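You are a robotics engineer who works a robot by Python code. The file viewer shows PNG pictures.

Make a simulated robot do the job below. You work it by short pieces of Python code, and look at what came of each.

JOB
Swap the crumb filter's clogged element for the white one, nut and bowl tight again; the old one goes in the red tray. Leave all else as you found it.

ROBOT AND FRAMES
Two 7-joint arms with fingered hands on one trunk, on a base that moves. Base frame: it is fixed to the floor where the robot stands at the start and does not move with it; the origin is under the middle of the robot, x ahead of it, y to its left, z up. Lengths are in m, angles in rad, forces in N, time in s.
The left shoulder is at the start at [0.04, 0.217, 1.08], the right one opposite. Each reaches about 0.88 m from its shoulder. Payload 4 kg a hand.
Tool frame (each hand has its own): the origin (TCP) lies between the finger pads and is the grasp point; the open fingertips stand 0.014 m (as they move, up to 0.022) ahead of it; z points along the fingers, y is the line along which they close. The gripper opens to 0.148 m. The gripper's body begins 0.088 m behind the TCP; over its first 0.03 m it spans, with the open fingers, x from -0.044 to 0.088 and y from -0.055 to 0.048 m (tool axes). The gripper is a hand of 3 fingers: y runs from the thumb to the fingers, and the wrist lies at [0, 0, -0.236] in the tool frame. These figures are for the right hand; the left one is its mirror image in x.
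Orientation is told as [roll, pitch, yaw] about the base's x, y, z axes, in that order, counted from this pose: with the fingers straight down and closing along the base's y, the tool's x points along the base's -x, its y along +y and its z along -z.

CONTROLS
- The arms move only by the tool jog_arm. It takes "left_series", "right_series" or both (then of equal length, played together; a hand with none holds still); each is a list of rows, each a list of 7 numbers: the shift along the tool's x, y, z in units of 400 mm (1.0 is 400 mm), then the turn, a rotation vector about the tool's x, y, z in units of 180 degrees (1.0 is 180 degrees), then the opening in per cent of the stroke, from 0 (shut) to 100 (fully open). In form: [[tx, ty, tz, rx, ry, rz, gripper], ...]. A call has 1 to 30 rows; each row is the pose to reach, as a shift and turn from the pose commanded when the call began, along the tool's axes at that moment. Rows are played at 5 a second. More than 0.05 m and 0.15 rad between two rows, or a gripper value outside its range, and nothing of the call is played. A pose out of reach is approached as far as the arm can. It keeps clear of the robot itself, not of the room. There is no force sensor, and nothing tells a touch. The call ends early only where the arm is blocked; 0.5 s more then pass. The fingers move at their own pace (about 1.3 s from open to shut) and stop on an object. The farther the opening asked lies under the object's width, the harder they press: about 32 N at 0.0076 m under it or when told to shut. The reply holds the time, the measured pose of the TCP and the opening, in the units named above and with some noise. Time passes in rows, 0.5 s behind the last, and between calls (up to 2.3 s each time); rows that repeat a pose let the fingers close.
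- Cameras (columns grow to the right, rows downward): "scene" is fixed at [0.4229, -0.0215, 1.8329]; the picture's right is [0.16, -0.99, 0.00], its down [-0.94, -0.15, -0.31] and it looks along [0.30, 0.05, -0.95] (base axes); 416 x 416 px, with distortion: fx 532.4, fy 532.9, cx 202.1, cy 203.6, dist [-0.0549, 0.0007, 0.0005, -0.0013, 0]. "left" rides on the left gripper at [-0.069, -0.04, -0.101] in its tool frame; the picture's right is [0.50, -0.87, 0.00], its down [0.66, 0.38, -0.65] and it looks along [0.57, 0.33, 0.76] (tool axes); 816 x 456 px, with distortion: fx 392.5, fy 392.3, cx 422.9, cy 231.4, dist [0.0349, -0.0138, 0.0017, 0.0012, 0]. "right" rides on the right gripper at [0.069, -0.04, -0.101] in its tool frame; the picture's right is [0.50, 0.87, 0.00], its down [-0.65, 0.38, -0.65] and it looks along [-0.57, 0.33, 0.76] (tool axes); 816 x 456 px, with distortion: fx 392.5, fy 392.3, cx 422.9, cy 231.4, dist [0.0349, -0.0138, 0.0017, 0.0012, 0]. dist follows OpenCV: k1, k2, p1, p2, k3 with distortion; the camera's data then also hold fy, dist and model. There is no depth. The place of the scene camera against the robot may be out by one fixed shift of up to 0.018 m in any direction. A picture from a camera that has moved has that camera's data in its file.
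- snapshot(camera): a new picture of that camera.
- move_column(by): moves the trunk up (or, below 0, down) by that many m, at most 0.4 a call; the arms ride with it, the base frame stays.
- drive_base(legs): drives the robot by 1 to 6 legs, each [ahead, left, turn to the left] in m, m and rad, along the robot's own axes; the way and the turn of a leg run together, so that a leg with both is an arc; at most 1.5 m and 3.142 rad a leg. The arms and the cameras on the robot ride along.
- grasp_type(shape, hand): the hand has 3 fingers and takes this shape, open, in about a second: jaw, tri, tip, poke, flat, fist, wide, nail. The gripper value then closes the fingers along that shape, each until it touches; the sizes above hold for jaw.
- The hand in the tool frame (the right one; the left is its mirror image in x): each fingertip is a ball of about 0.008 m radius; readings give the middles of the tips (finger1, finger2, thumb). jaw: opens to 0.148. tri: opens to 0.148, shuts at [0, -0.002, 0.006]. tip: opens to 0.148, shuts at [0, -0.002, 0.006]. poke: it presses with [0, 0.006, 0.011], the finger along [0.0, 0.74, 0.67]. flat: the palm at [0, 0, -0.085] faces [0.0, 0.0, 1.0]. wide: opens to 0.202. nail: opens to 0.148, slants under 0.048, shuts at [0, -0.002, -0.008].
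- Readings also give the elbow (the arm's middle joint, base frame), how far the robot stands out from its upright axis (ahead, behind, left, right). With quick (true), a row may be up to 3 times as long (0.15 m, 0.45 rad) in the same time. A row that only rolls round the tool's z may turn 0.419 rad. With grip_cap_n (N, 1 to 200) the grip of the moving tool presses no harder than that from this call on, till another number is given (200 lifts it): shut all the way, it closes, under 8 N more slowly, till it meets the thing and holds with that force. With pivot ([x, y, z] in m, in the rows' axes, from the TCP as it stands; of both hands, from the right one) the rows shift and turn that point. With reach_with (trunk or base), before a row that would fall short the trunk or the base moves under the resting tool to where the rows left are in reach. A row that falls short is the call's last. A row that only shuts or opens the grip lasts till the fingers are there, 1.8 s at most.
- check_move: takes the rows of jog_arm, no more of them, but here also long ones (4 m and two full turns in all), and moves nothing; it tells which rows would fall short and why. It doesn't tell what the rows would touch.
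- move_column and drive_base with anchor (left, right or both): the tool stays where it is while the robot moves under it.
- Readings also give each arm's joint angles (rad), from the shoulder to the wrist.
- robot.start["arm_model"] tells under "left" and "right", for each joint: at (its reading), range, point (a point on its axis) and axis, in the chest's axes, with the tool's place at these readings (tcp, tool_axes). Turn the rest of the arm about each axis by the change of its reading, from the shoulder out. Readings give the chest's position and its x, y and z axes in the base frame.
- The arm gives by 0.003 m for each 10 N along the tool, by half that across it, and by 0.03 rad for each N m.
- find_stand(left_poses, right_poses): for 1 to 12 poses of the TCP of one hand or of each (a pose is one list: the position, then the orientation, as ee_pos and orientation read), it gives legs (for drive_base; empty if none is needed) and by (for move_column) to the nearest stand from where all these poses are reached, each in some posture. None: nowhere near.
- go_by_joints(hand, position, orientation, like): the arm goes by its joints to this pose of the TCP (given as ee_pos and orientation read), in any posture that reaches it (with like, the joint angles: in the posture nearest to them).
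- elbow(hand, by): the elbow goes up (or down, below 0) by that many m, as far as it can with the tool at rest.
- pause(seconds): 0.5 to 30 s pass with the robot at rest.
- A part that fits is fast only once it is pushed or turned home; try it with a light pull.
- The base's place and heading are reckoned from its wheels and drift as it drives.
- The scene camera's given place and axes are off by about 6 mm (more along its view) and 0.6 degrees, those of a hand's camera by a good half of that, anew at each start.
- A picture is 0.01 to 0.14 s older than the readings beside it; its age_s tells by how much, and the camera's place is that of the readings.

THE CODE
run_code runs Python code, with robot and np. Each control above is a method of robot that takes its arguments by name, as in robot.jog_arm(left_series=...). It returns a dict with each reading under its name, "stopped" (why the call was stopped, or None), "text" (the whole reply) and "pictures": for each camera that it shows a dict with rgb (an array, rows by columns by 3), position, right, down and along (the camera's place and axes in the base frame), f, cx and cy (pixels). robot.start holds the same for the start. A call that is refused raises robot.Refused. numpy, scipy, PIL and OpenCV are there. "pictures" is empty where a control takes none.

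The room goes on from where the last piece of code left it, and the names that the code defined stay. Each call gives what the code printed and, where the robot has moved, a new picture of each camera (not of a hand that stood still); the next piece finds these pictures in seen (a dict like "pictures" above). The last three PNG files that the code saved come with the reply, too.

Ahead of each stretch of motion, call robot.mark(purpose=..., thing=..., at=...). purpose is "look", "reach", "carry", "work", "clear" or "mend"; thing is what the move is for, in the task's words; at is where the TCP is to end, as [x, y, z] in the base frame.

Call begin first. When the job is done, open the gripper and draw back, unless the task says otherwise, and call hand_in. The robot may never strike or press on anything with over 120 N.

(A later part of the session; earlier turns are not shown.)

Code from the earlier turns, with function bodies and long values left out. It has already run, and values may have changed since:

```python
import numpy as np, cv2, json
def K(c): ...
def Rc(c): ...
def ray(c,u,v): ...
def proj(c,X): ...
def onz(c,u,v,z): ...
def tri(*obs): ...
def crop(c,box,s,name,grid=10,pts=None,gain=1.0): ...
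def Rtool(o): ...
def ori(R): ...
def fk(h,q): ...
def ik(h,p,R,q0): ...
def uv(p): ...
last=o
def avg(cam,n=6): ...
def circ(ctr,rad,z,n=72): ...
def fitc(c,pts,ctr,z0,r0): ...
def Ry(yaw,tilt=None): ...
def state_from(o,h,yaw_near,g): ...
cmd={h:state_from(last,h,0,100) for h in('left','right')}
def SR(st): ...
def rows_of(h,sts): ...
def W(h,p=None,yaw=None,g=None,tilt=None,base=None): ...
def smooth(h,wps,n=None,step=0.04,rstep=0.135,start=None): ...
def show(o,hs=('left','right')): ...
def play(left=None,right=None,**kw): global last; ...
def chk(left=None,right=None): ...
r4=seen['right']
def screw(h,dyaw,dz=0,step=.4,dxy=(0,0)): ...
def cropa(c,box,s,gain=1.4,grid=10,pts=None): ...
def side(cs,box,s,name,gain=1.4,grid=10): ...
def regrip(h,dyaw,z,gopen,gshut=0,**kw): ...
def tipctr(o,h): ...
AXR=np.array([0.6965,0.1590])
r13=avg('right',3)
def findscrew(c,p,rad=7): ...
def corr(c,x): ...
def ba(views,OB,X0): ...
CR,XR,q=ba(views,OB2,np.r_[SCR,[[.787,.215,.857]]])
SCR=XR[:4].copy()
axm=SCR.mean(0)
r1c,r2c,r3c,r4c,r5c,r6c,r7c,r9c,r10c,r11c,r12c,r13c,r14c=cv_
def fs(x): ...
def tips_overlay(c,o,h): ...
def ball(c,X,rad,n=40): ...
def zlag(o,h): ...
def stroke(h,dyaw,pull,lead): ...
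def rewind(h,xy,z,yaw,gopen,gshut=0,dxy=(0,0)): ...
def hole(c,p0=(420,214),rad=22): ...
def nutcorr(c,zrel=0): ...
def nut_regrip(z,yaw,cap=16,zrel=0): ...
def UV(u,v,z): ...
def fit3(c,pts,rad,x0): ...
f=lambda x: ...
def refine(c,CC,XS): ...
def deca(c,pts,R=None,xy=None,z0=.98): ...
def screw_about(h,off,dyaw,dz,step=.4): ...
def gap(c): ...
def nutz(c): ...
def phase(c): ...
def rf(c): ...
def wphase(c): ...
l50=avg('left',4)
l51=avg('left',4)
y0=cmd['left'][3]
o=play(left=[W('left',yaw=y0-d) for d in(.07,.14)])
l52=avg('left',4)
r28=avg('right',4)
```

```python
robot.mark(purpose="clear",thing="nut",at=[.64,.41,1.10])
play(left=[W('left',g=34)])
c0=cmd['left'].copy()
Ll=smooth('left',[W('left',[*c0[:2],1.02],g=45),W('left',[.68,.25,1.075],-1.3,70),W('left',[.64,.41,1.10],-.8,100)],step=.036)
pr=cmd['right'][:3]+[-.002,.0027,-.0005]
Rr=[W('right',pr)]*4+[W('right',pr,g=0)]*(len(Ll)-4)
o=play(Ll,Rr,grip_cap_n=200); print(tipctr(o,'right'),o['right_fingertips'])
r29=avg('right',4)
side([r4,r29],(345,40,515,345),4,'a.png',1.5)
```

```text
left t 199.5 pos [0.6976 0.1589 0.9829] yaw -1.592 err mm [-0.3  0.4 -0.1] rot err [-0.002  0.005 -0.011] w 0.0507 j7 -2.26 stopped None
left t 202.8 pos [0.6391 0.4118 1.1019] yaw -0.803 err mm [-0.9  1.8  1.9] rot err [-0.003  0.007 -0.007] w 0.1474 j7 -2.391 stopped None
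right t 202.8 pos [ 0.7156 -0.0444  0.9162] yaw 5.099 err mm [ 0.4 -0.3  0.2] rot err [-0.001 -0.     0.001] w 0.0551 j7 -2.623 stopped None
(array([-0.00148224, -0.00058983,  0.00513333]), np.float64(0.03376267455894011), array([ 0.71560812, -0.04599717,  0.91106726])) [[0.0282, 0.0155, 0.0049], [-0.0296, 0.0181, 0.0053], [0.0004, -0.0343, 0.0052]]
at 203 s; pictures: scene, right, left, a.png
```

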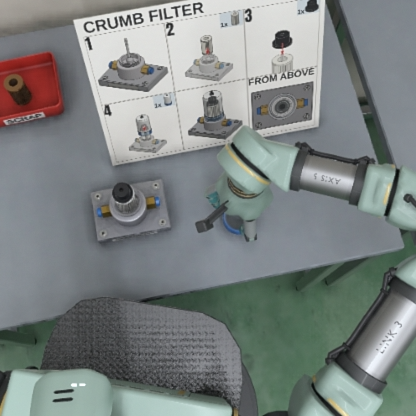

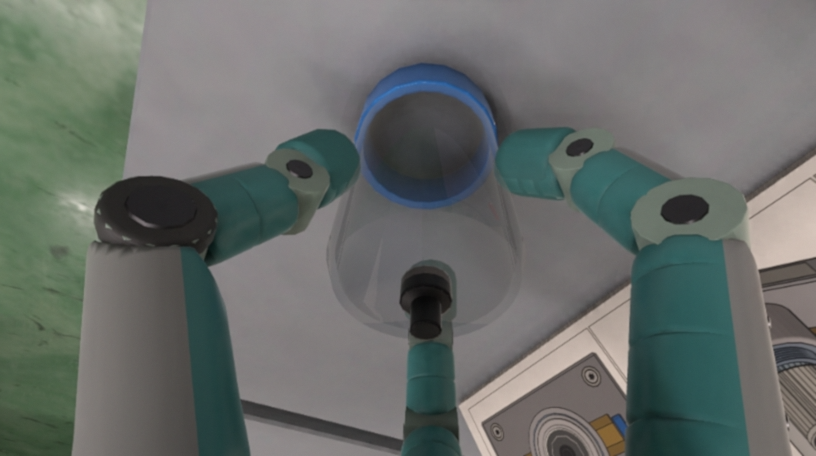

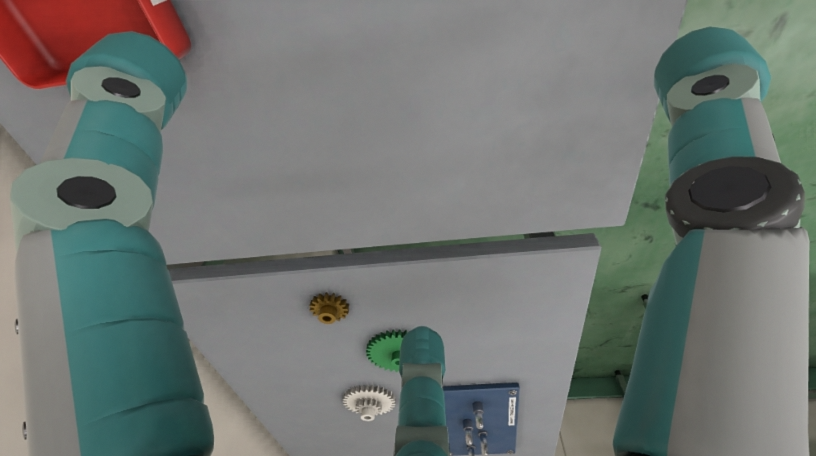

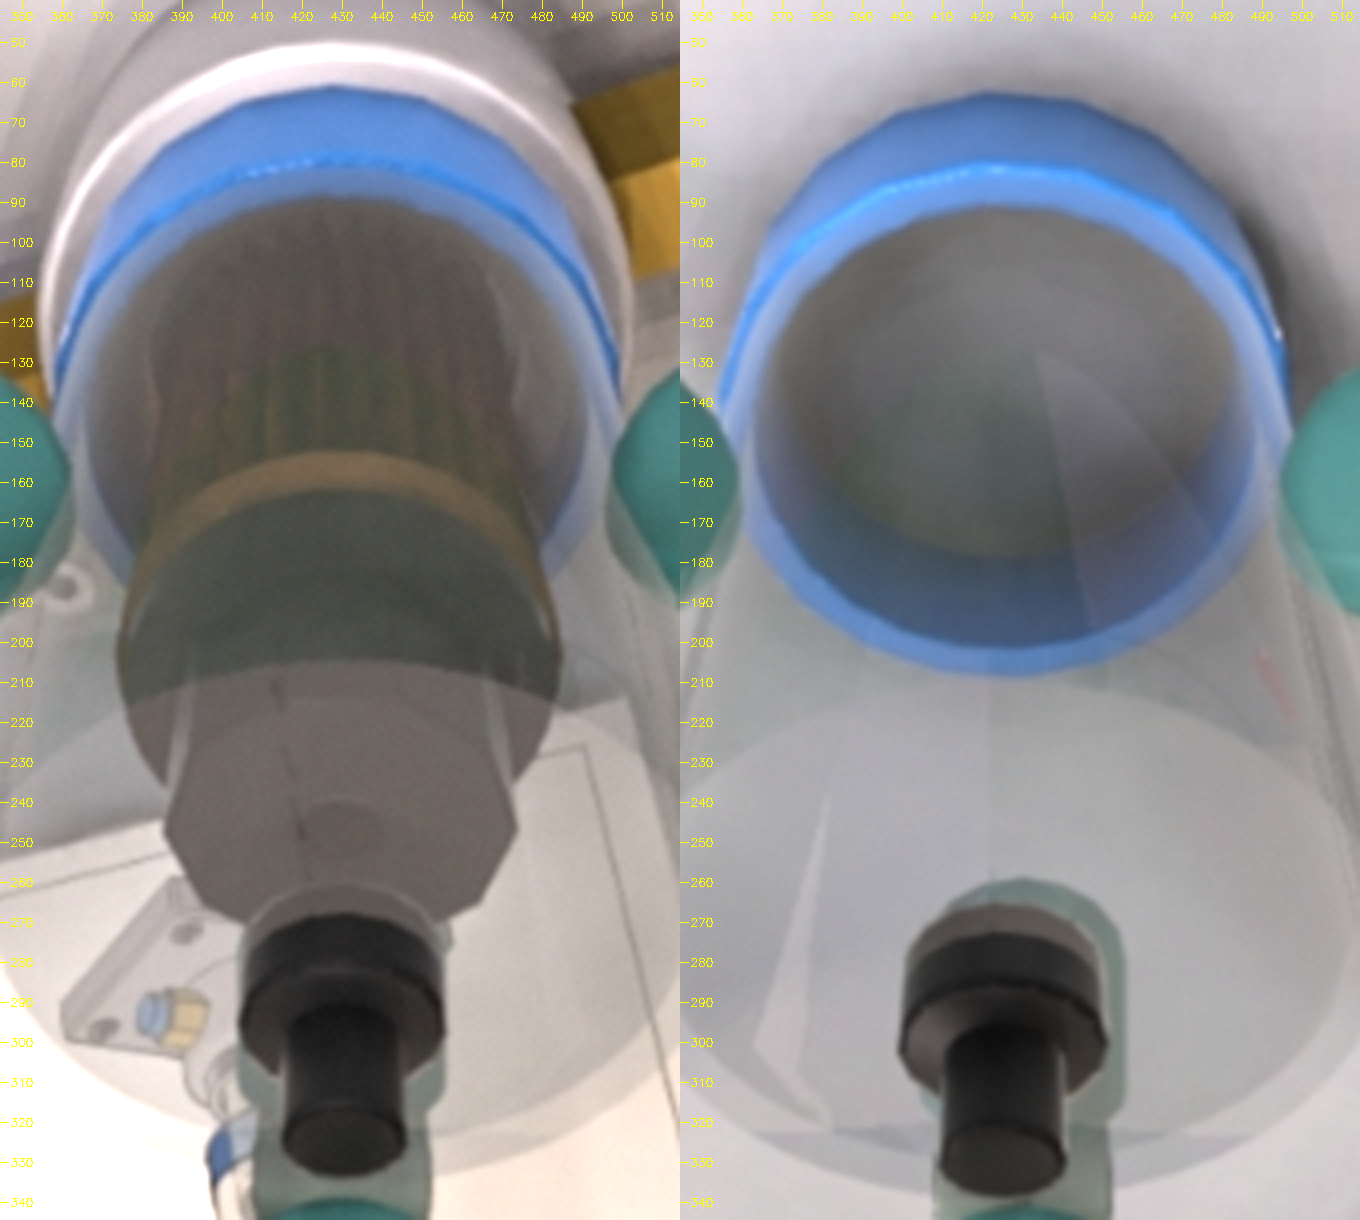

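```python
robot.mark(purpose="carry",thing="filter bowl",at=[.6965,.1585,0.978])
c1=cmd['right'].copy(); T=[.6967,.1595]
Rr=smooth('right',[W('right',[*c1[:2],.96]),W('right',[.712,-.01,1.04],5.2),W('right',[.703,.09,1.085],5.36),W('right',[.697,.153,1.082],5.45),W('right',[*T,1.066],5.45)],step=.028)
for a in Rr: print(a[:4].round(3))
chk(right=Rr)
o=play(right=Rr); print(tipctr(o,'right'))
```

```text
[ 0.715 -0.044  0.93   5.1  ]
[ 0.715 -0.044  0.957  5.1  ]
[ 0.715 -0.041  0.984  5.112]
[ 0.714 -0.031  1.009  5.143]
[ 0.713 -0.017  1.032  5.183]
[7.110e-01 3.000e-03 1.051e+00 5.226e+00]
[0.709 0.025 1.066 5.264]
[0.707 0.05  1.077 5.301]
[0.704 0.076 1.084 5.339]
[0.702 0.103 1.085 5.381]
[0.699 0.13  1.084 5.424]
[0.697 0.156 1.079 5.45 ]
[0.697 0.16  1.066 5.45 ]
right hand would fall short: row 10, 11, 12, 13 (row 10: joint 7 at its end (1 is at the shoulder); short by 0.019 m and 0.035 rad; another posture of the arm reaches the last pose; with reach_with the robot looks for a place from which the rows are in reach)
right fingertips at the last pose, as now bent (base frame): [[0.689, 0.19, 1.061], [0.729, 0.149, 1.061], [0.671, 0.136, 1.061]]
right t 205.5 pos [0.7033 0.0827 1.0849] yaw 5.335 err mm [  6.6 -76.8  18.9] rot err [-0.115  0.013 -0.004] w 0.0549 j7 -3.004 stopped None
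(array([-0.00279519, -0.00059362,  0.00476667]), np.float64(0.03385748985231001), array([0.70446859, 0.08014503, 1.08010488]))
at 205 s; pictures: scene, right
```

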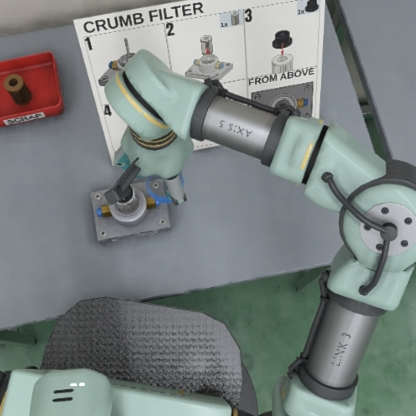

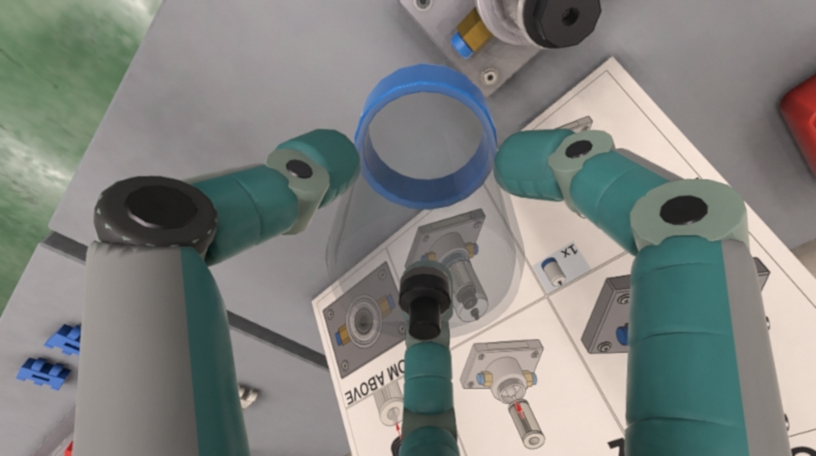

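```python
print(o['text'][:600])
print(robot.check_move(right_series=[[0,0,0,0,0,0,0]])['text'])
R_=Rtool(o['right_orientation']); print((np.array(o['right_fingertips'])@R_.T+o['right_ee_pos']).round(4))
for k in(8,9): print((np.array(o['right_fingertips'])@SR(Rr[k]).T+Rr[k][:3]).round(4))
r30=avg('right',2); print(tips_overlay(r30,o,'right')[:2])
```

```text
time: 205.5
left_ee_pos: [0.6392, 0.4117, 1.1018]
left_orientation: [0.01, 0.0, -0.803]
left_gripper_width: 0.1475
left_shape: jaw
left_fingertips: [[-0.071, 0.0406, 0.0069], [0.0707, 0.0413, 0.0056], [0.0, -0.0834, 0.0058]]
left_joint angles: [2.585, 1.065, -1.981, 1.95, -1.848, 2.363, -2.393]
left_elbow: [0.4466, 0.594, 1.2455]
right_ee_pos: [0.7033, 0.0827, 1.0849]
right_orientation: [0.011, 0.008, -0.948]
right_gripper_width: 0.0549
right_shape: jaw
right_fingertips: [[0.0271, 0.0153, 0.0049], [-0.0316, 0.0172, 0.0042], [0.0004, -0.0343, 0.0052]]
right_joint angles: [2.311, 0.188, -1.792, 
every row is in reach
right fingertips at the last pose, as now bent (base frame): [[0.701, 0.115, 1.08], [0.736, 0.068, 1.08], [0.676, 0.064, 1.079]]
[[0.6999 0.1137 1.0804]
 [0.7357 0.0671 1.0806]
 [0.6752 0.0631 1.0793]]
[[0.7008 0.107  1.079 ]
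 [0.7367 0.0606 1.0797]
 [0.6763 0.0563 1.0787]]
[[0.6969 0.1339 1.08  ]
 [0.7348 0.089  1.0807]
 [0.6746 0.0822 1.0797]]
(array([0.70371714, 0.08206383, 1.08420161]), array([[-0.58248201,  0.81325688,  0.00193672],
       [ 0.8121319 ,  0.58250612,  0.01089792],
       [ 0.00800848,  0.00864916, -0.99991856]]))
at 205 s; pictures: scene
```

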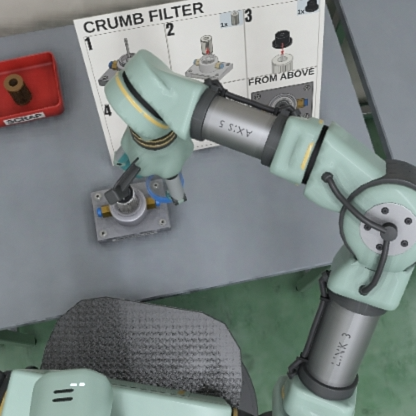

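```python
cmd['right']=np.array([.7039,.0830,1.0847,5.335,.010,-.005,0])
Rr=smooth('right',[W('right',[.698,.145,1.083],5.2,tilt=[.002,-.001]),W('right',[*T,1.066],5.17,tilt=[0,0])],step=.025)
print(robot.check_move(right_series=rows_of('right',Rr))['text'])
o=play(right=Rr); print(tipctr(o,'right'))
```

```text
every row is in reach
right fingertips at the last pose, as now bent (base frame): [[0.699, 0.191, 1.062], [0.726, 0.14, 1.061], [0.666, 0.145, 1.061]]
right t 207.1 pos [0.696  0.1591 1.0672] yaw 5.171 err mm [-0.7 -0.4  1.2] rot err [ 0.001  0.004 -0.001] w 0.0549 j7 -2.777 stopped None
(array([-0.00279519, -0.00059362,  0.00476667]), np.float64(0.03385748985231001), array([0.69671216, 0.15635015, 1.06242321]))
at 207 s; pictures: scene, right
```

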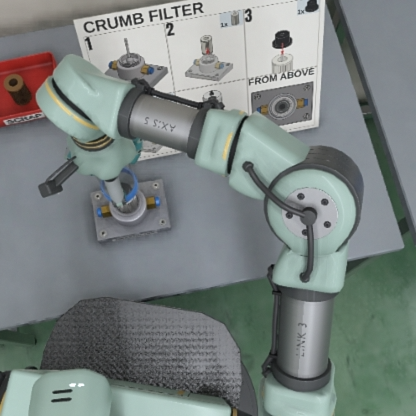

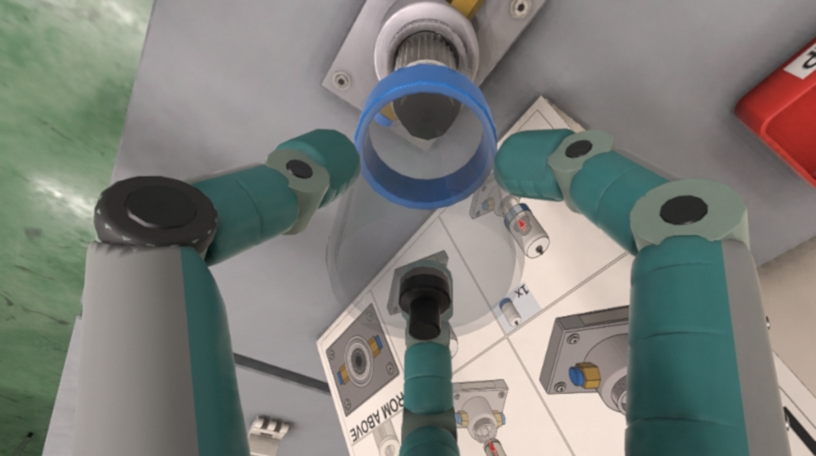

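```python
r31=avg('right',5); cr=refine(r31,CR,SCR); p_,Rw,_=tips_overlay(r31,last,'right'); print(p_,Rw[:,2])
crop(cr,(340,0,520,345),4,'a.png',gain=1.4,pts=np.r_[proj(cr,circ(axm,.0334,.9073)),proj(cr,circ(axm,.0134,.9872,30))])
```

```text
screws [0] [-0.0001 -0.0005 -0.0002  0.0015 -0.0003  0.0002] [-0.   -0.02]
[0.69677042 0.15744324 1.06670999] [ 5.297600e-04  2.917120e-03 -9.999564e-01]
at 207 s; pictures: a.png
```

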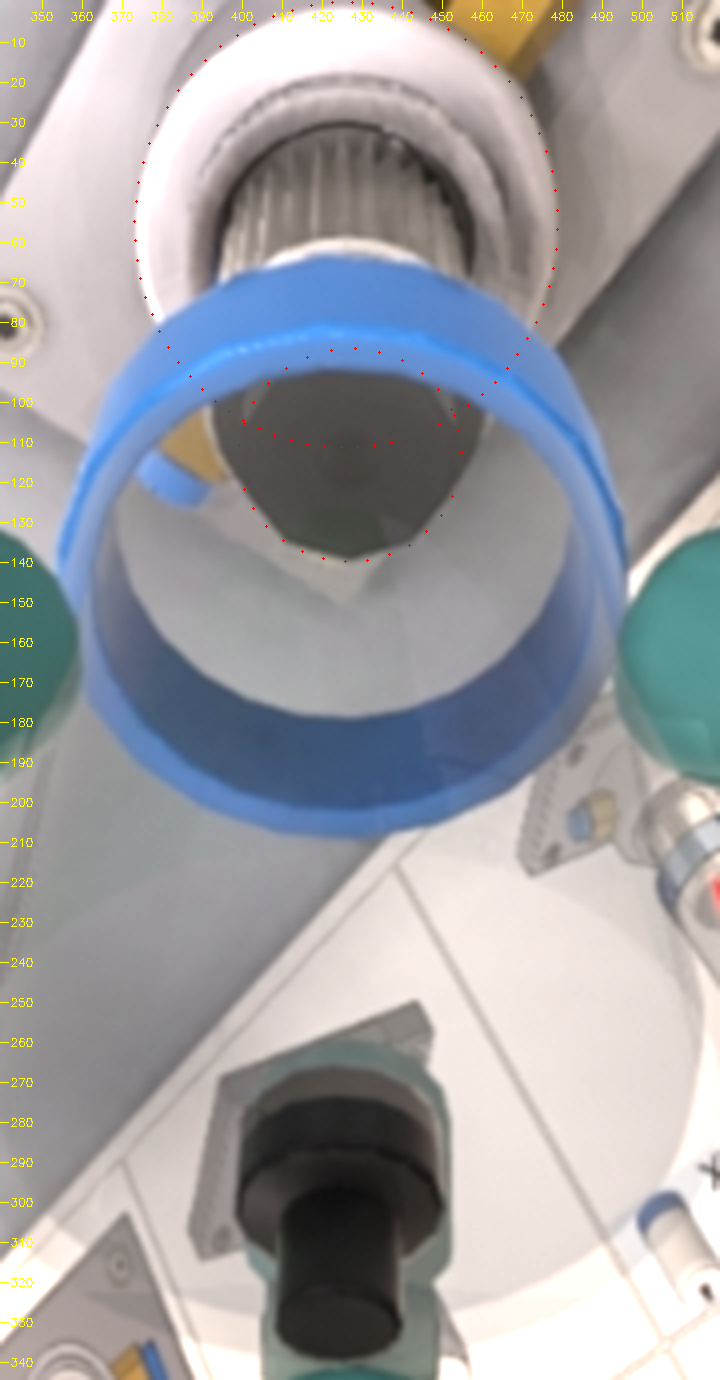

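```python
def bowlpos(cr,du,dfw):
    X=cr['position']+Rc(cr)@(Rc(r4c).T@(np.r_[axm[:2],.9075]-r4c['position']))
    fw=cr['along'][:2]/np.linalg.norm(cr['along'][:2])
    X[:2]+=du*cr['right'][:2]+dfw*fw; return X
Xb=bowlpos(cr,-.00145,.0008); d=axm[:2]-Xb[:2]; print(Xb.round(4),d.round(4))
xy=cmd['right'][:2]+np.clip(d,-.003,.003)
Rr=smooth('right',[W('right',[*xy,1.045],5.22),W('right',[*xy,.99],5.36)],step=.018)
print(robot.check_move(right_series=rows_of('right',Rr))['text'])
o=play(right=Rr); print(tipctr(o,'right'))
```

```text
[0.697  0.157  1.0022] [-0.0002  0.0007]
every row is in reach
right fingertips at the last pose, as now bent (base frame): [[0.693, 0.192, 0.986], [0.729, 0.147, 0.985], [0.669, 0.141, 0.985]]
right t 209.0 pos [0.6971 0.1617 0.9896] yaw 5.358 err mm [ 0.6  1.5 -0.4] rot err [-0.002  0.002 -0.002] w 0.0549 j7 -2.784 stopped None
(array([-0.00279519, -0.00059362,  0.00476667]), np.float64(0.03385748985231001), array([0.69831959, 0.15911905, 0.98483157]))
at 209 s; pictures: scene, right
```

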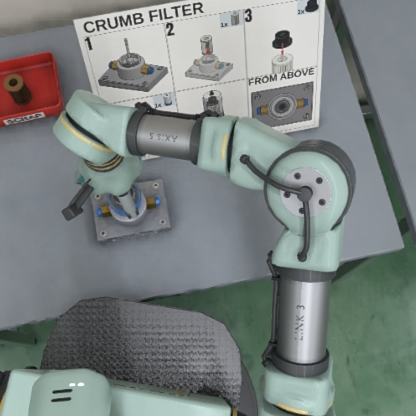

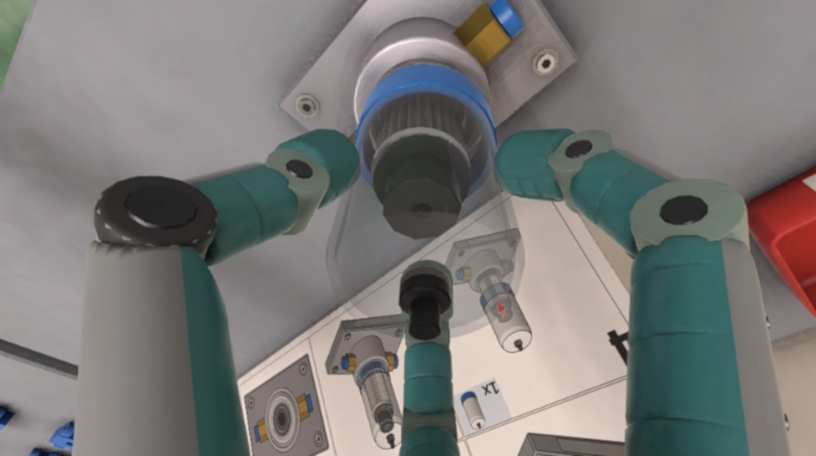

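```python
r32=avg('right',5); cr=refine(r32,CR,SCR)
Xb=bowlpos(cr,-.00145,.0008); d=axm[:2]-Xb[:2]; print(Xb.round(4),d.round(4))
side([r13,r32],(345,10,515,345),4,'a.png',1.4)
```

```text
screws [0, 3] [-0.0001  0.0001 -0.0011  0.0005  0.0002 -0.0012] [-0.06  0.05  0.05 -0.04]
[0.6986 0.1594 0.9264] [-0.0019 -0.0017]
at 209 s; pictures: a.png
```

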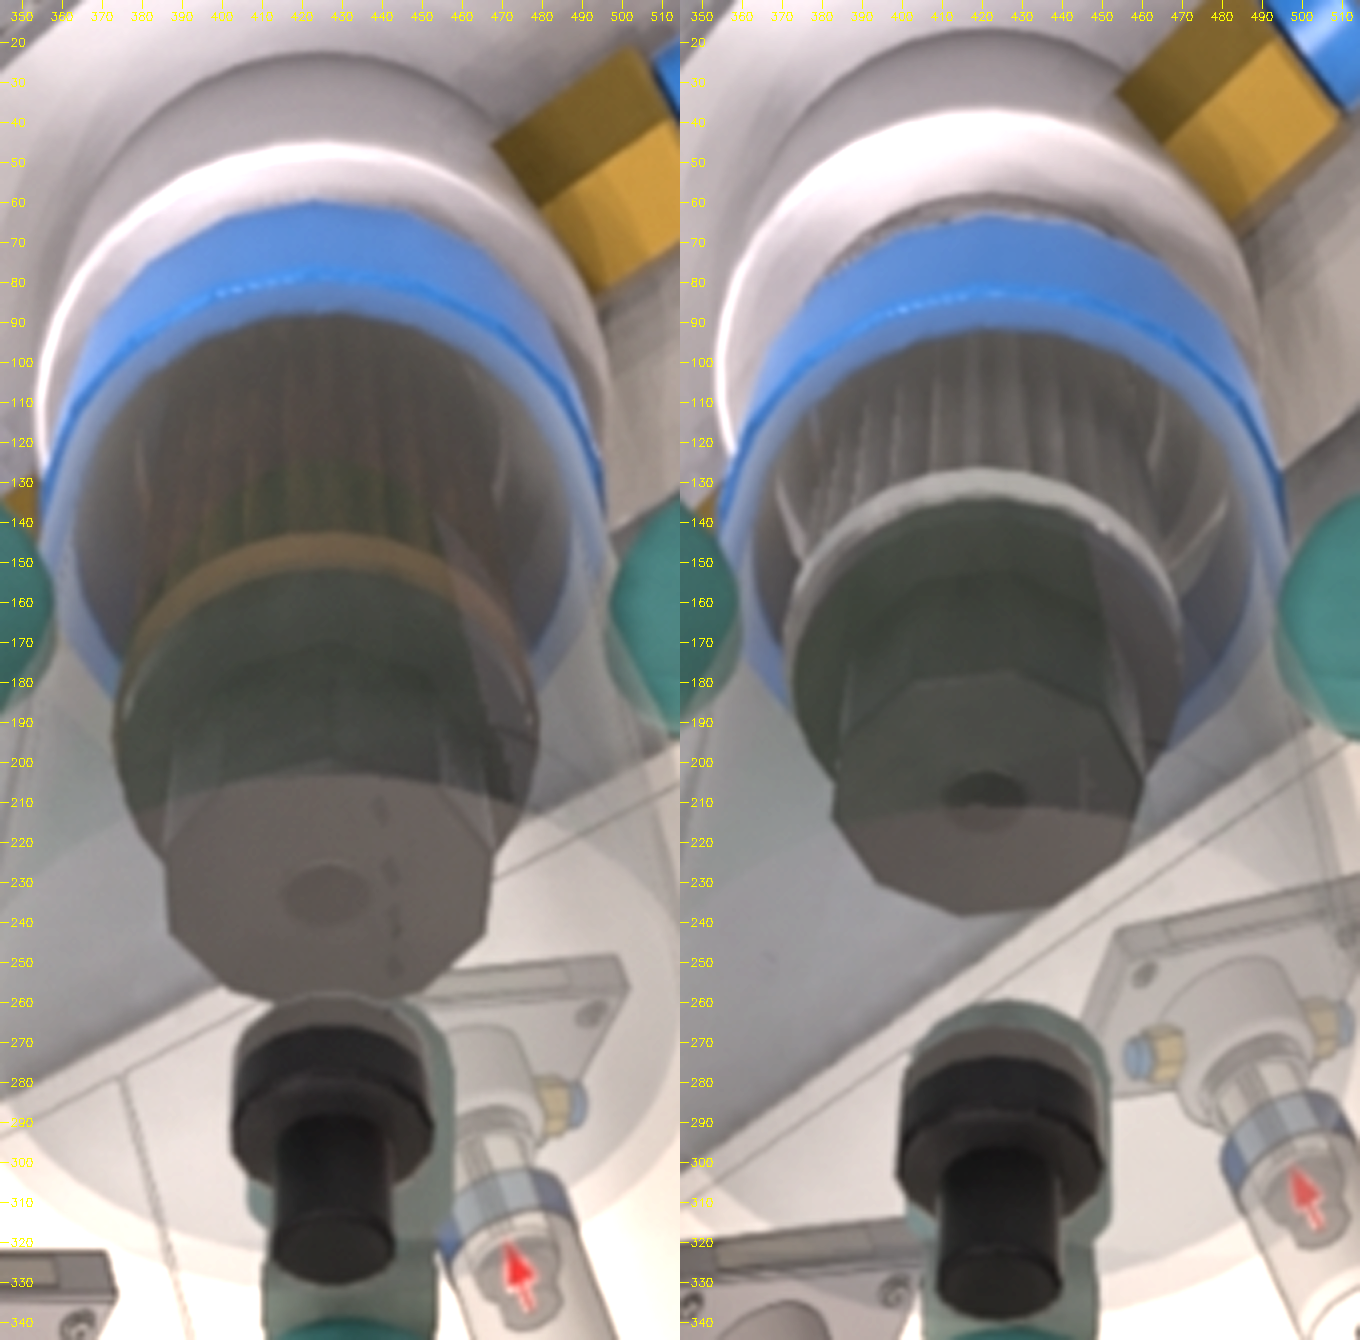

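```python
xy=cmd['right'][:2]+d*.85
o=play(right=[W('right',[*xy,z],yaw) for z,yaw in((.989,5.4),(.9865,5.45),(.983,5.48),(.979,5.48),(.9745,5.48))]); print(tipctr(o,'right'),zlag(o,'right')[0])
r33=avg('right',5); cr=refine(r33,CR,SCR)
Xb=bowlpos(cr,-.00145,.0008); print(Xb.round(4),(axm[:2]-Xb[:2]).round(4))
side([r13,r33],(345,10,515,345),4,'a.png',1.4)
```

```text
right t 210.3 pos [0.6954 0.159  0.9765] yaw 5.475 err mm [0.6 0.2 2. ] rot err [-0.005  0.003  0.001] w 0.0549 j7 -2.868 stopped None
(array([-0.0018373 , -0.00054398,  0.00493333]), np.float64(0.033830084160143326), array([0.69626956, 0.15731006, 0.97156064])) 0.001997651064999939
screws [0, 3] [ 0.0003 -0.0003 -0.0014  0.0014  0.0009 -0.0008] [-0.06  0.02  0.07 -0.03]
[0.6971 0.158  0.913 ] [-0.0004 -0.0003]
at 210 s; pictures: scene, right, a.png
```

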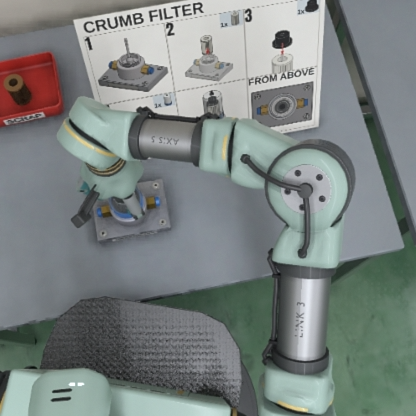

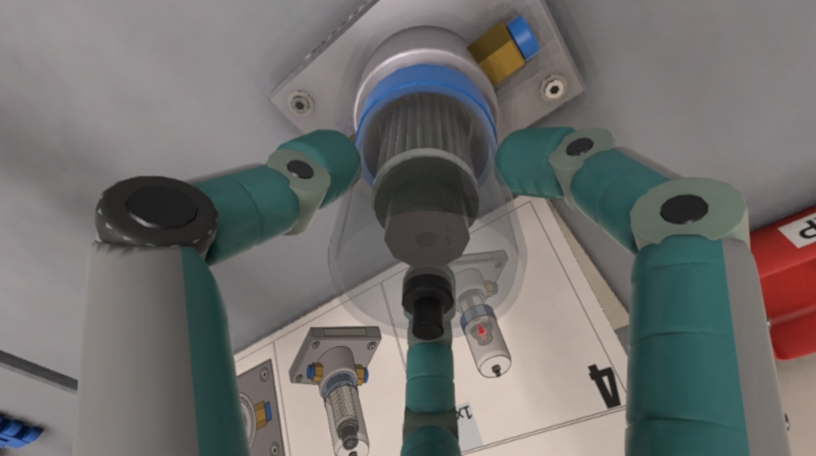

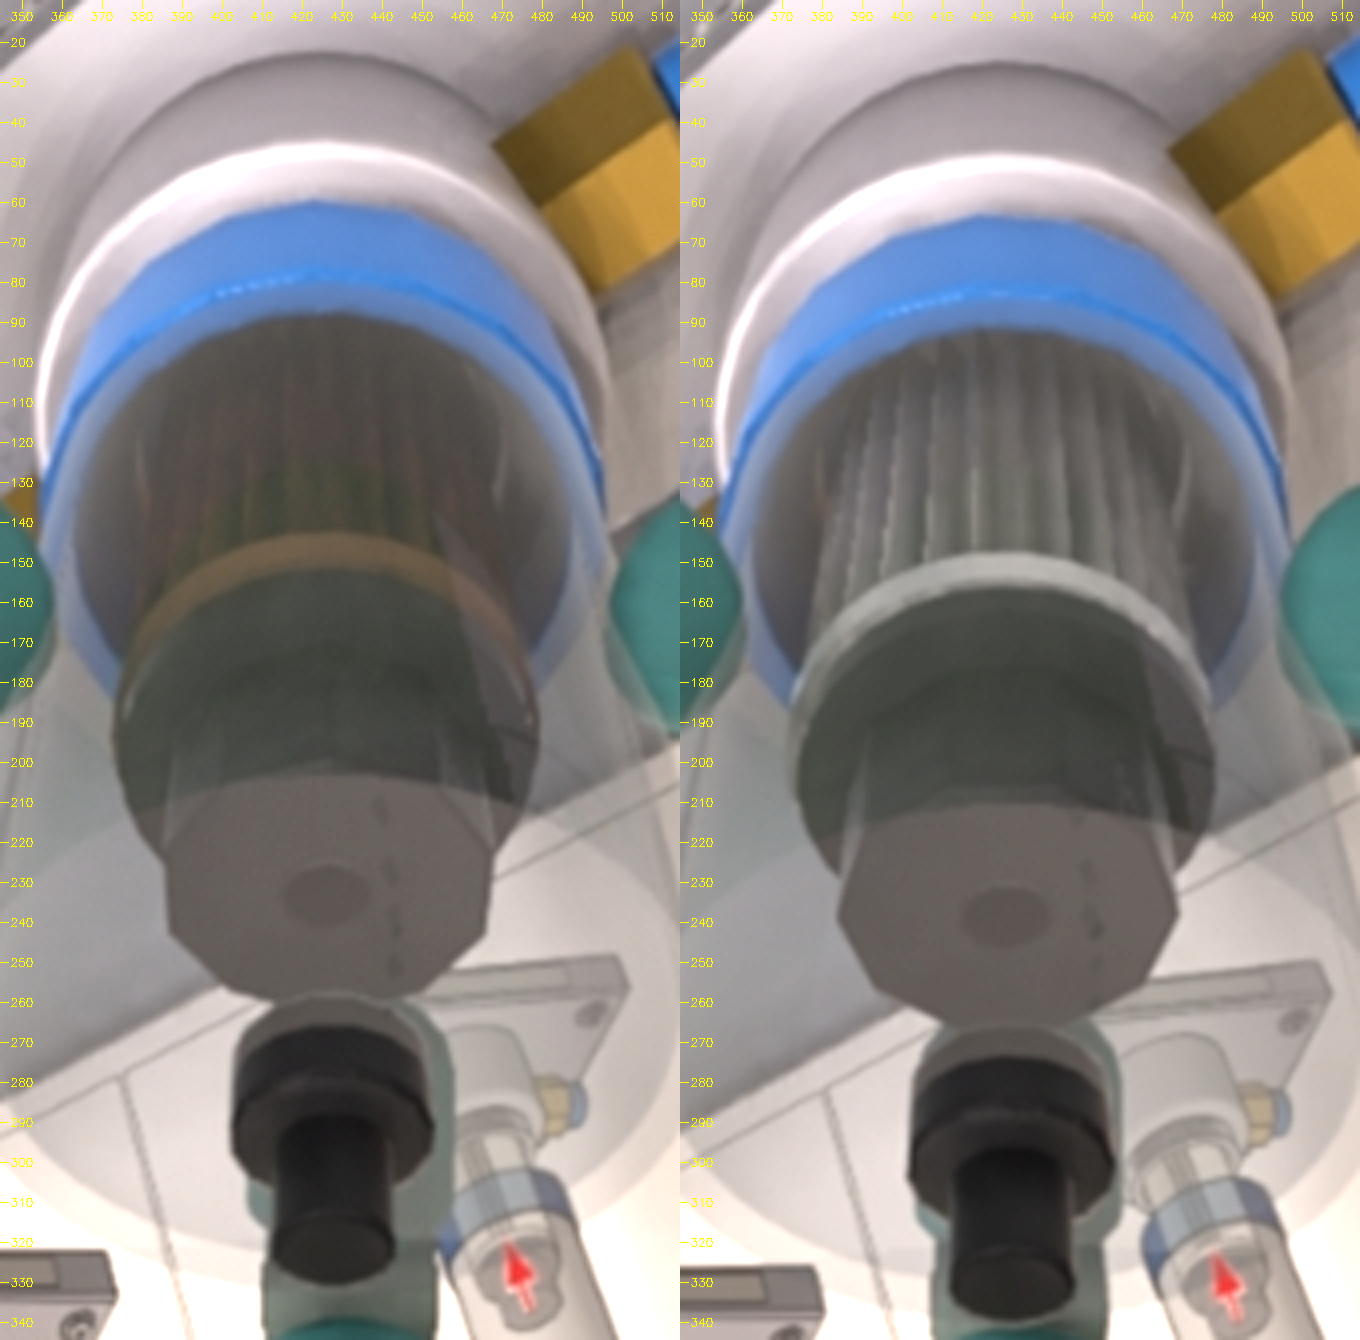

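```python
robot.mark(purpose="work",thing="filter bowl: screw on",at=[.6965,.1585,0.971])
OFF=[-.0013,-.0005]
o=play(right=screw_about('right',OFF,-5.85,-.0019)); print(tipctr(o,'right'),zlag(o,'right')[0])
r34=avg('right',4)
side([r4,r33,r34],(360,15,500,345),4,'a.png',1.4)
```

```text
right t 214.0 pos [0.6963 0.1596 0.9739] yaw -0.376 err mm [1.9 1.1 1.3] rot err [-0.006  0.003  0.001] w 0.0545 j7 2.758 stopped None
(array([-0.00260689, -0.00051091,  0.00506667]), np.float64(0.03392262102440416), array([0.69853146, 0.15818068, 0.96882712])) 0.0019583825200000238
at 214 s; pictures: scene, right, a.png
```

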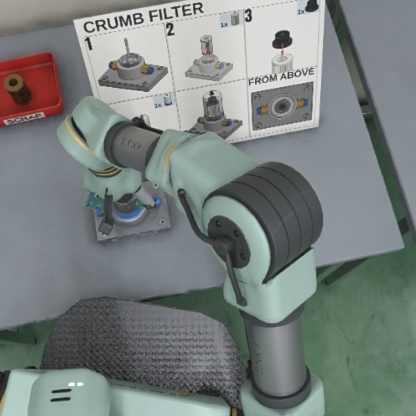

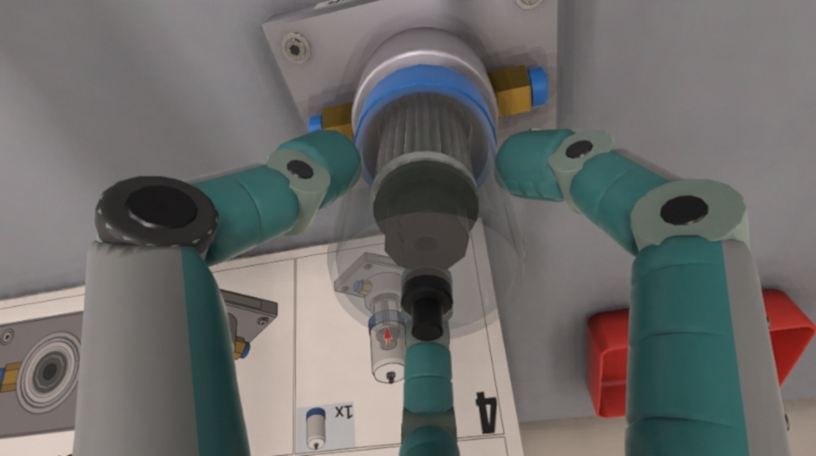

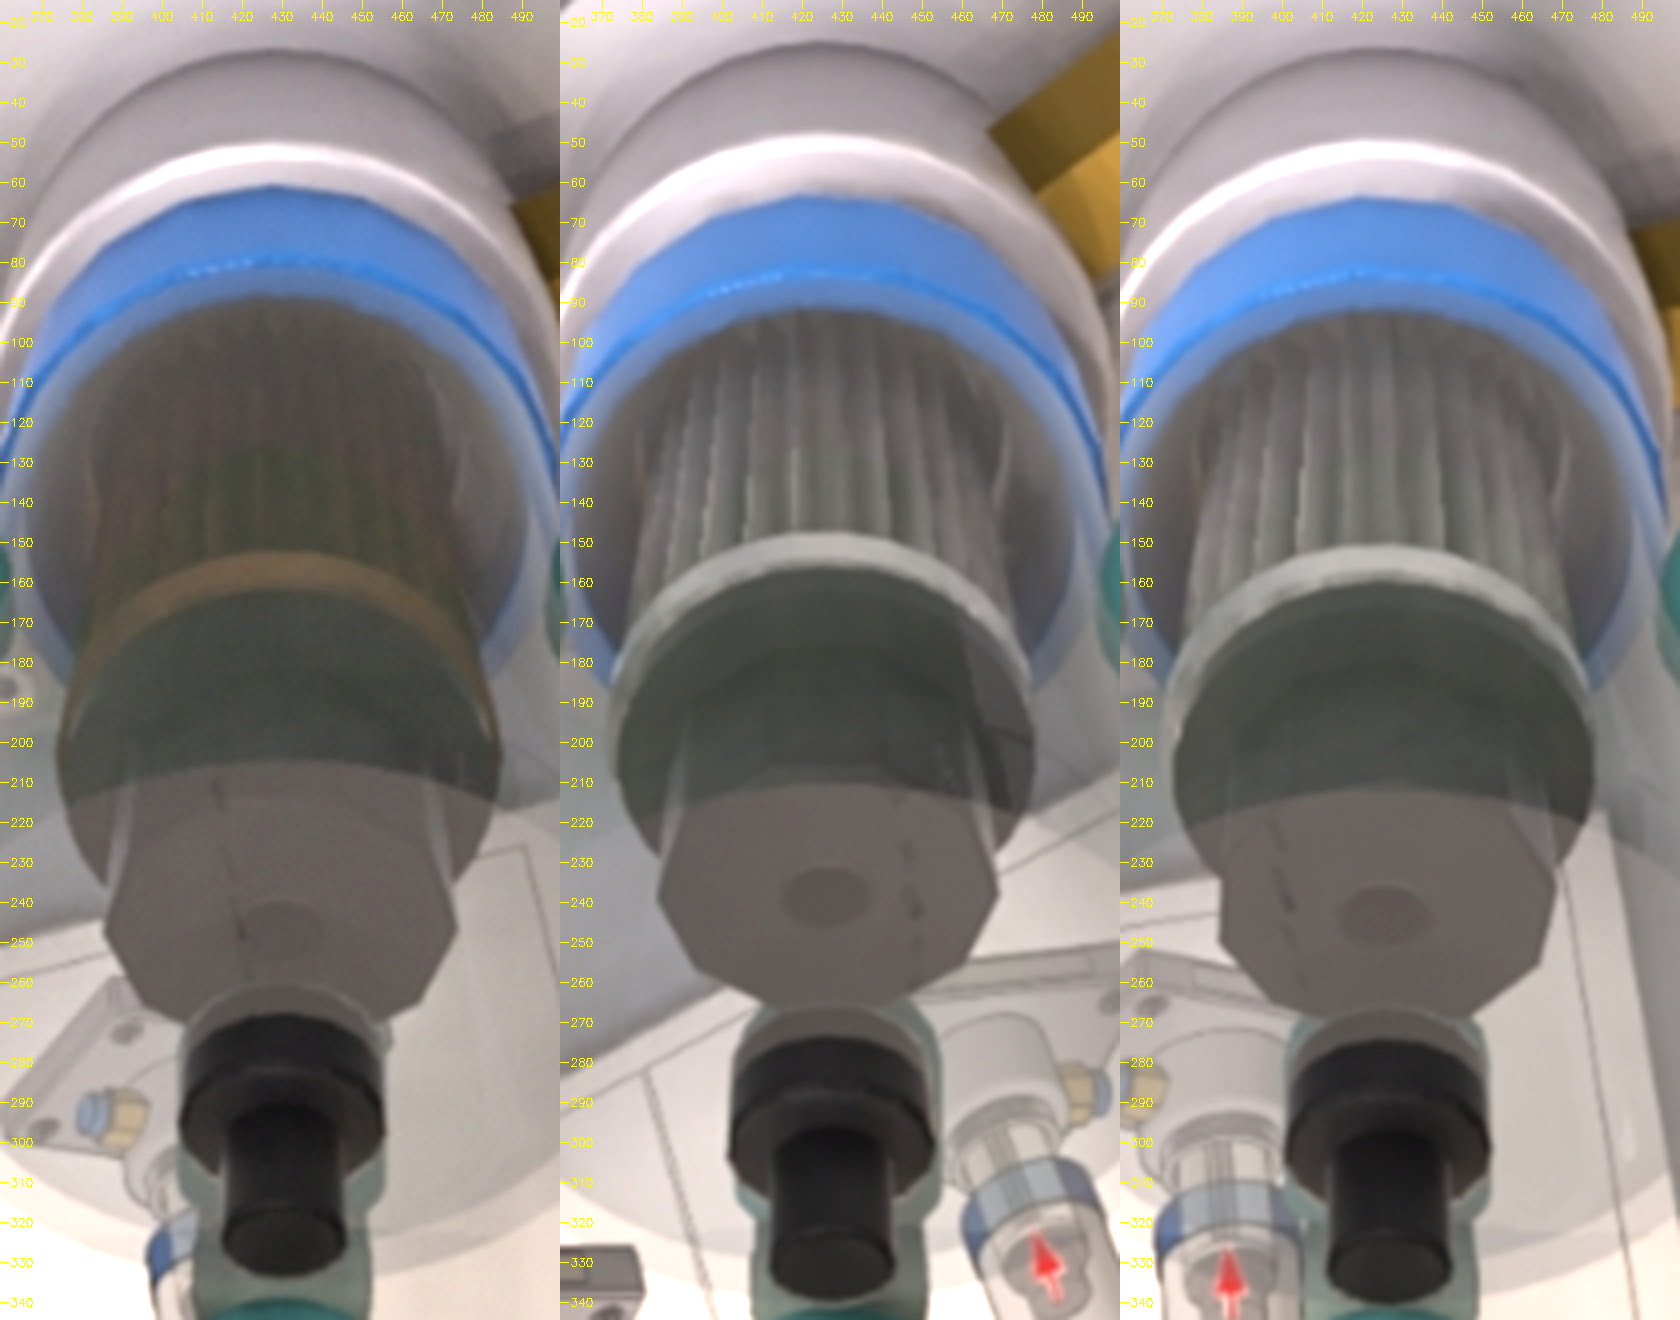

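```python
def bowl_regrip(z,yaw):
    play(right=[W('right',[*cmd['right'][:2],z],g=48)])
    rows=screw('right',yaw-cmd['right'][3],dxy=AXR-cmd['right'][:2])
    t=robot.check_move(right_series=rows_of('right',rows))['text']
    if not t.startswith('every row'): raise RuntimeError(t)
    o=play(right=rows+[W('right',g=0,base=rows[-1])]); print(tipctr(o,'right')); return o
AXR=np.array([.6962,.1586])
o=bowl_regrip(.9752,5.3); OFF=tipctr(o,'right')[0][:2]*.7
rows=screw_about('right',OFF,-5.65,-.0028)
o=play(right=rows); print(tipctr(o,'right'),zlag(o,'right')[0])
r35=avg('right',4)
side([r4,r34,r35],(360,15,500,345),4,'a.png',1.4)
```

```text
right t 214.8 pos [0.6941 0.1591 0.9757] yaw -0.374 err mm [-0.3  0.6  0.5] rot err [-0.004  0.005  0.   ] w 0.0641 j7 2.756 stopped None
right t 220.0 pos [0.6958 0.1589 0.9752] yaw 5.295 err mm [-0.4  0.3  0. ] rot err [-0.005  0.003  0.001] w 0.0532 j7 -2.684 stopped None
(array([-0.00029107,  0.00011773,  0.00493333]), np.float64(0.03342709538808045), array([0.69605447, 0.15873685, 0.97026594]))
right t 223.7 pos [0.6954 0.1589 0.974 ] yaw -0.357 err mm [-0.8  0.4  1.6] rot err [-0.007  0.005  0.005] w 0.0532 j7 2.766 stopped None
(array([-0.00029107,  0.00011773,  0.00493333]), np.float64(0.03342709538808045), array([0.6956913 , 0.1589328 , 0.96906538])) 0.0011954417500000813
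at 224 s; pictures: scene, a.png
```

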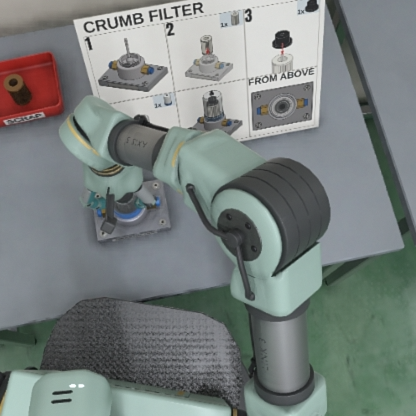

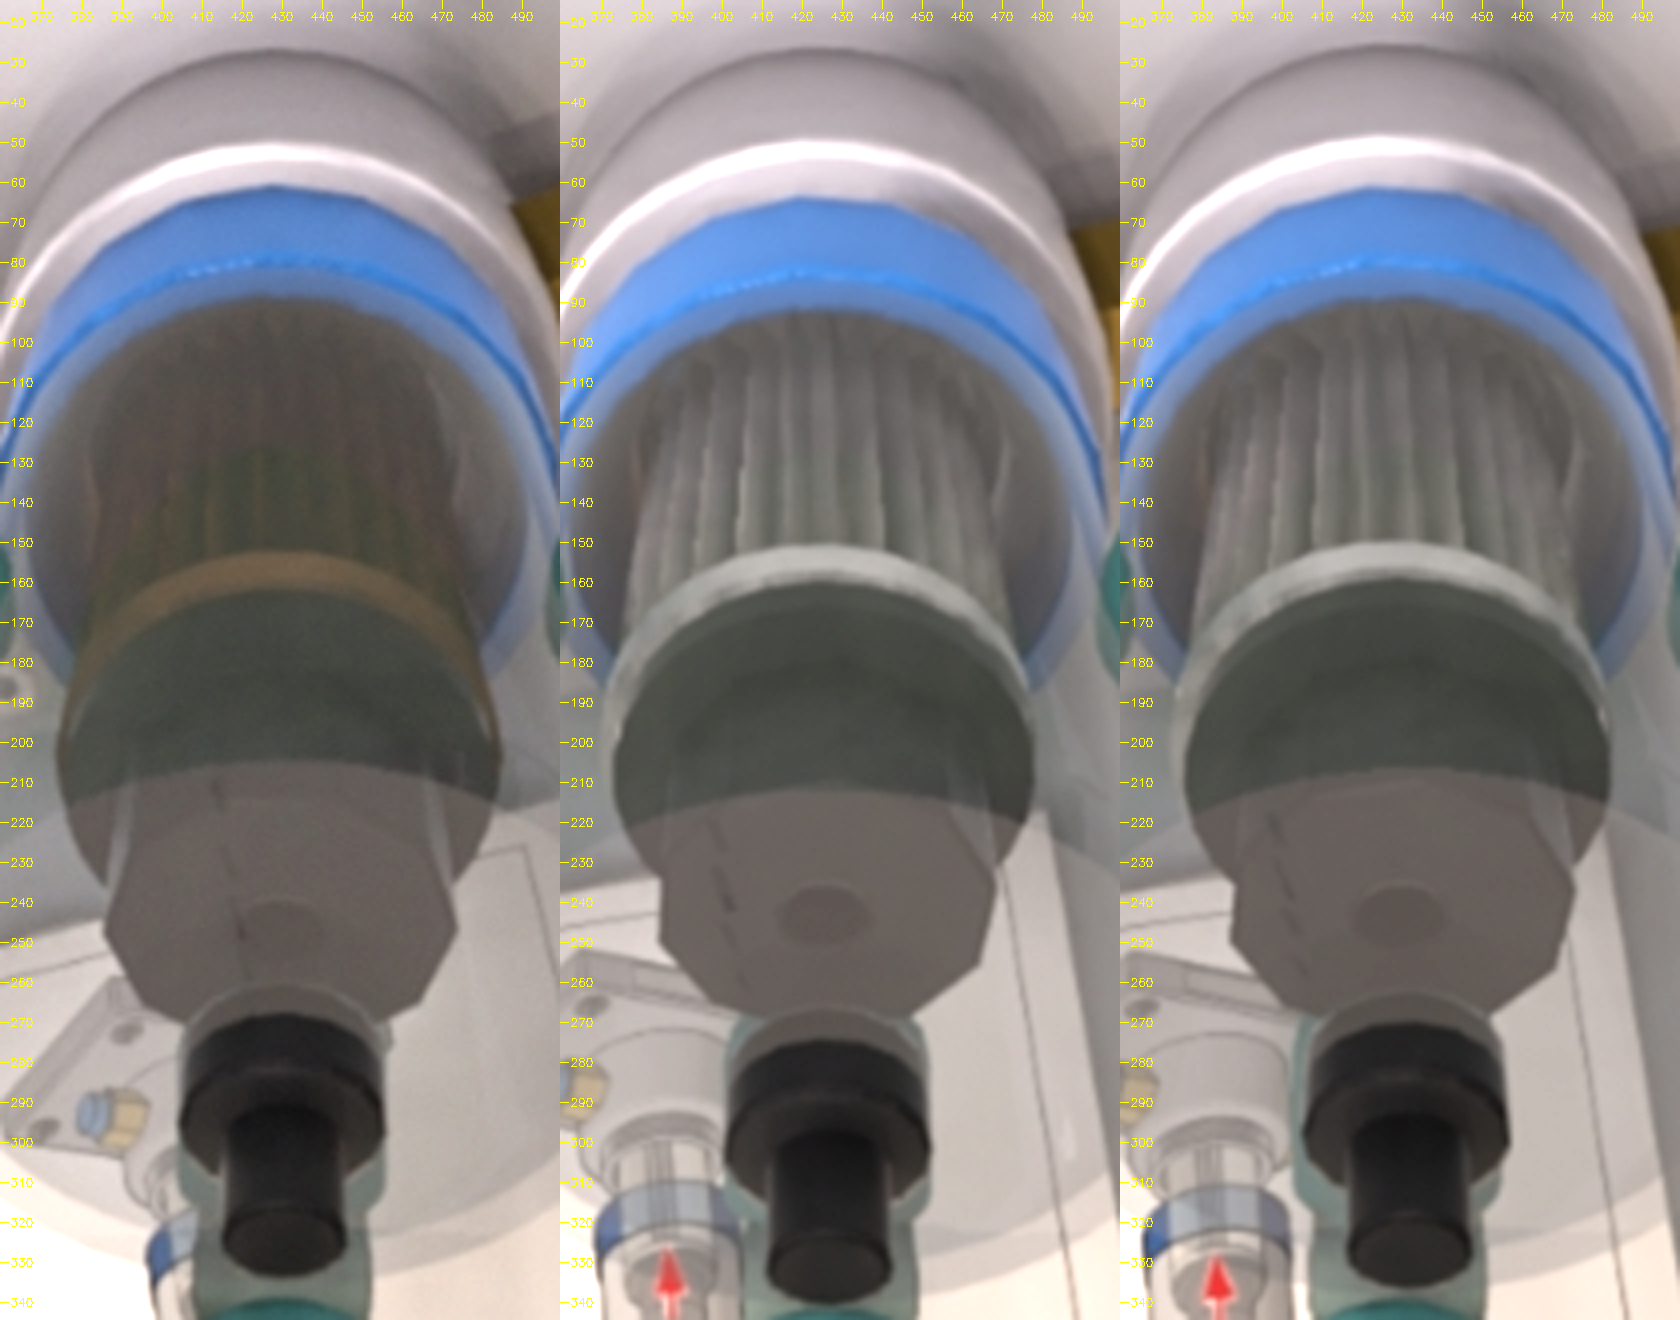

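```python
o=bowl_regrip(.974,5.35); OFF=tipctr(o,'right')[0][:2]*.7
r36a=avg('right',3)
o=play(right=screw_about('right',OFF,-5.7,-.0026)); print(tipctr(o,'right'),zlag(o,'right')[0])
r36=avg('right',4)
side([r4,r36a,r36],(360,15,500,345),4,'a.png',1.4)
```

```text
right t 224.5 pos [0.6972 0.1609 0.9735] yaw -0.353 err mm [ 1.   2.4 -0.5] rot err [-0.003  0.011  0.001] w 0.0614 j7 2.763 stopped None
right t 229.7 pos [0.6962 0.1593 0.9746] yaw 5.345 err mm [0.  0.7 0.6] rot err [-0.005  0.    -0.004] w 0.0535 j7 -2.728 stopped None
(array([-0.00021104,  0.00105488,  0.00503333]), np.float64(0.03305613908525576), array([0.69719356, 0.15975449, 0.96957029]))
right t 233.5 pos [0.697  0.158  0.9724] yaw -0.357 err mm [ 0.5 -0.3  1. ] rot err [-0.007  0.006 -0.   ] w 0.0529 j7 2.793 stopped None
(array([-0.00021104,  0.00105488,  0.00503333]), np.float64(0.03305613908525576), array([0.6975675 , 0.15894641, 0.96737267])) 0.0008772764100001273
at 233 s; pictures: scene, a.png
```

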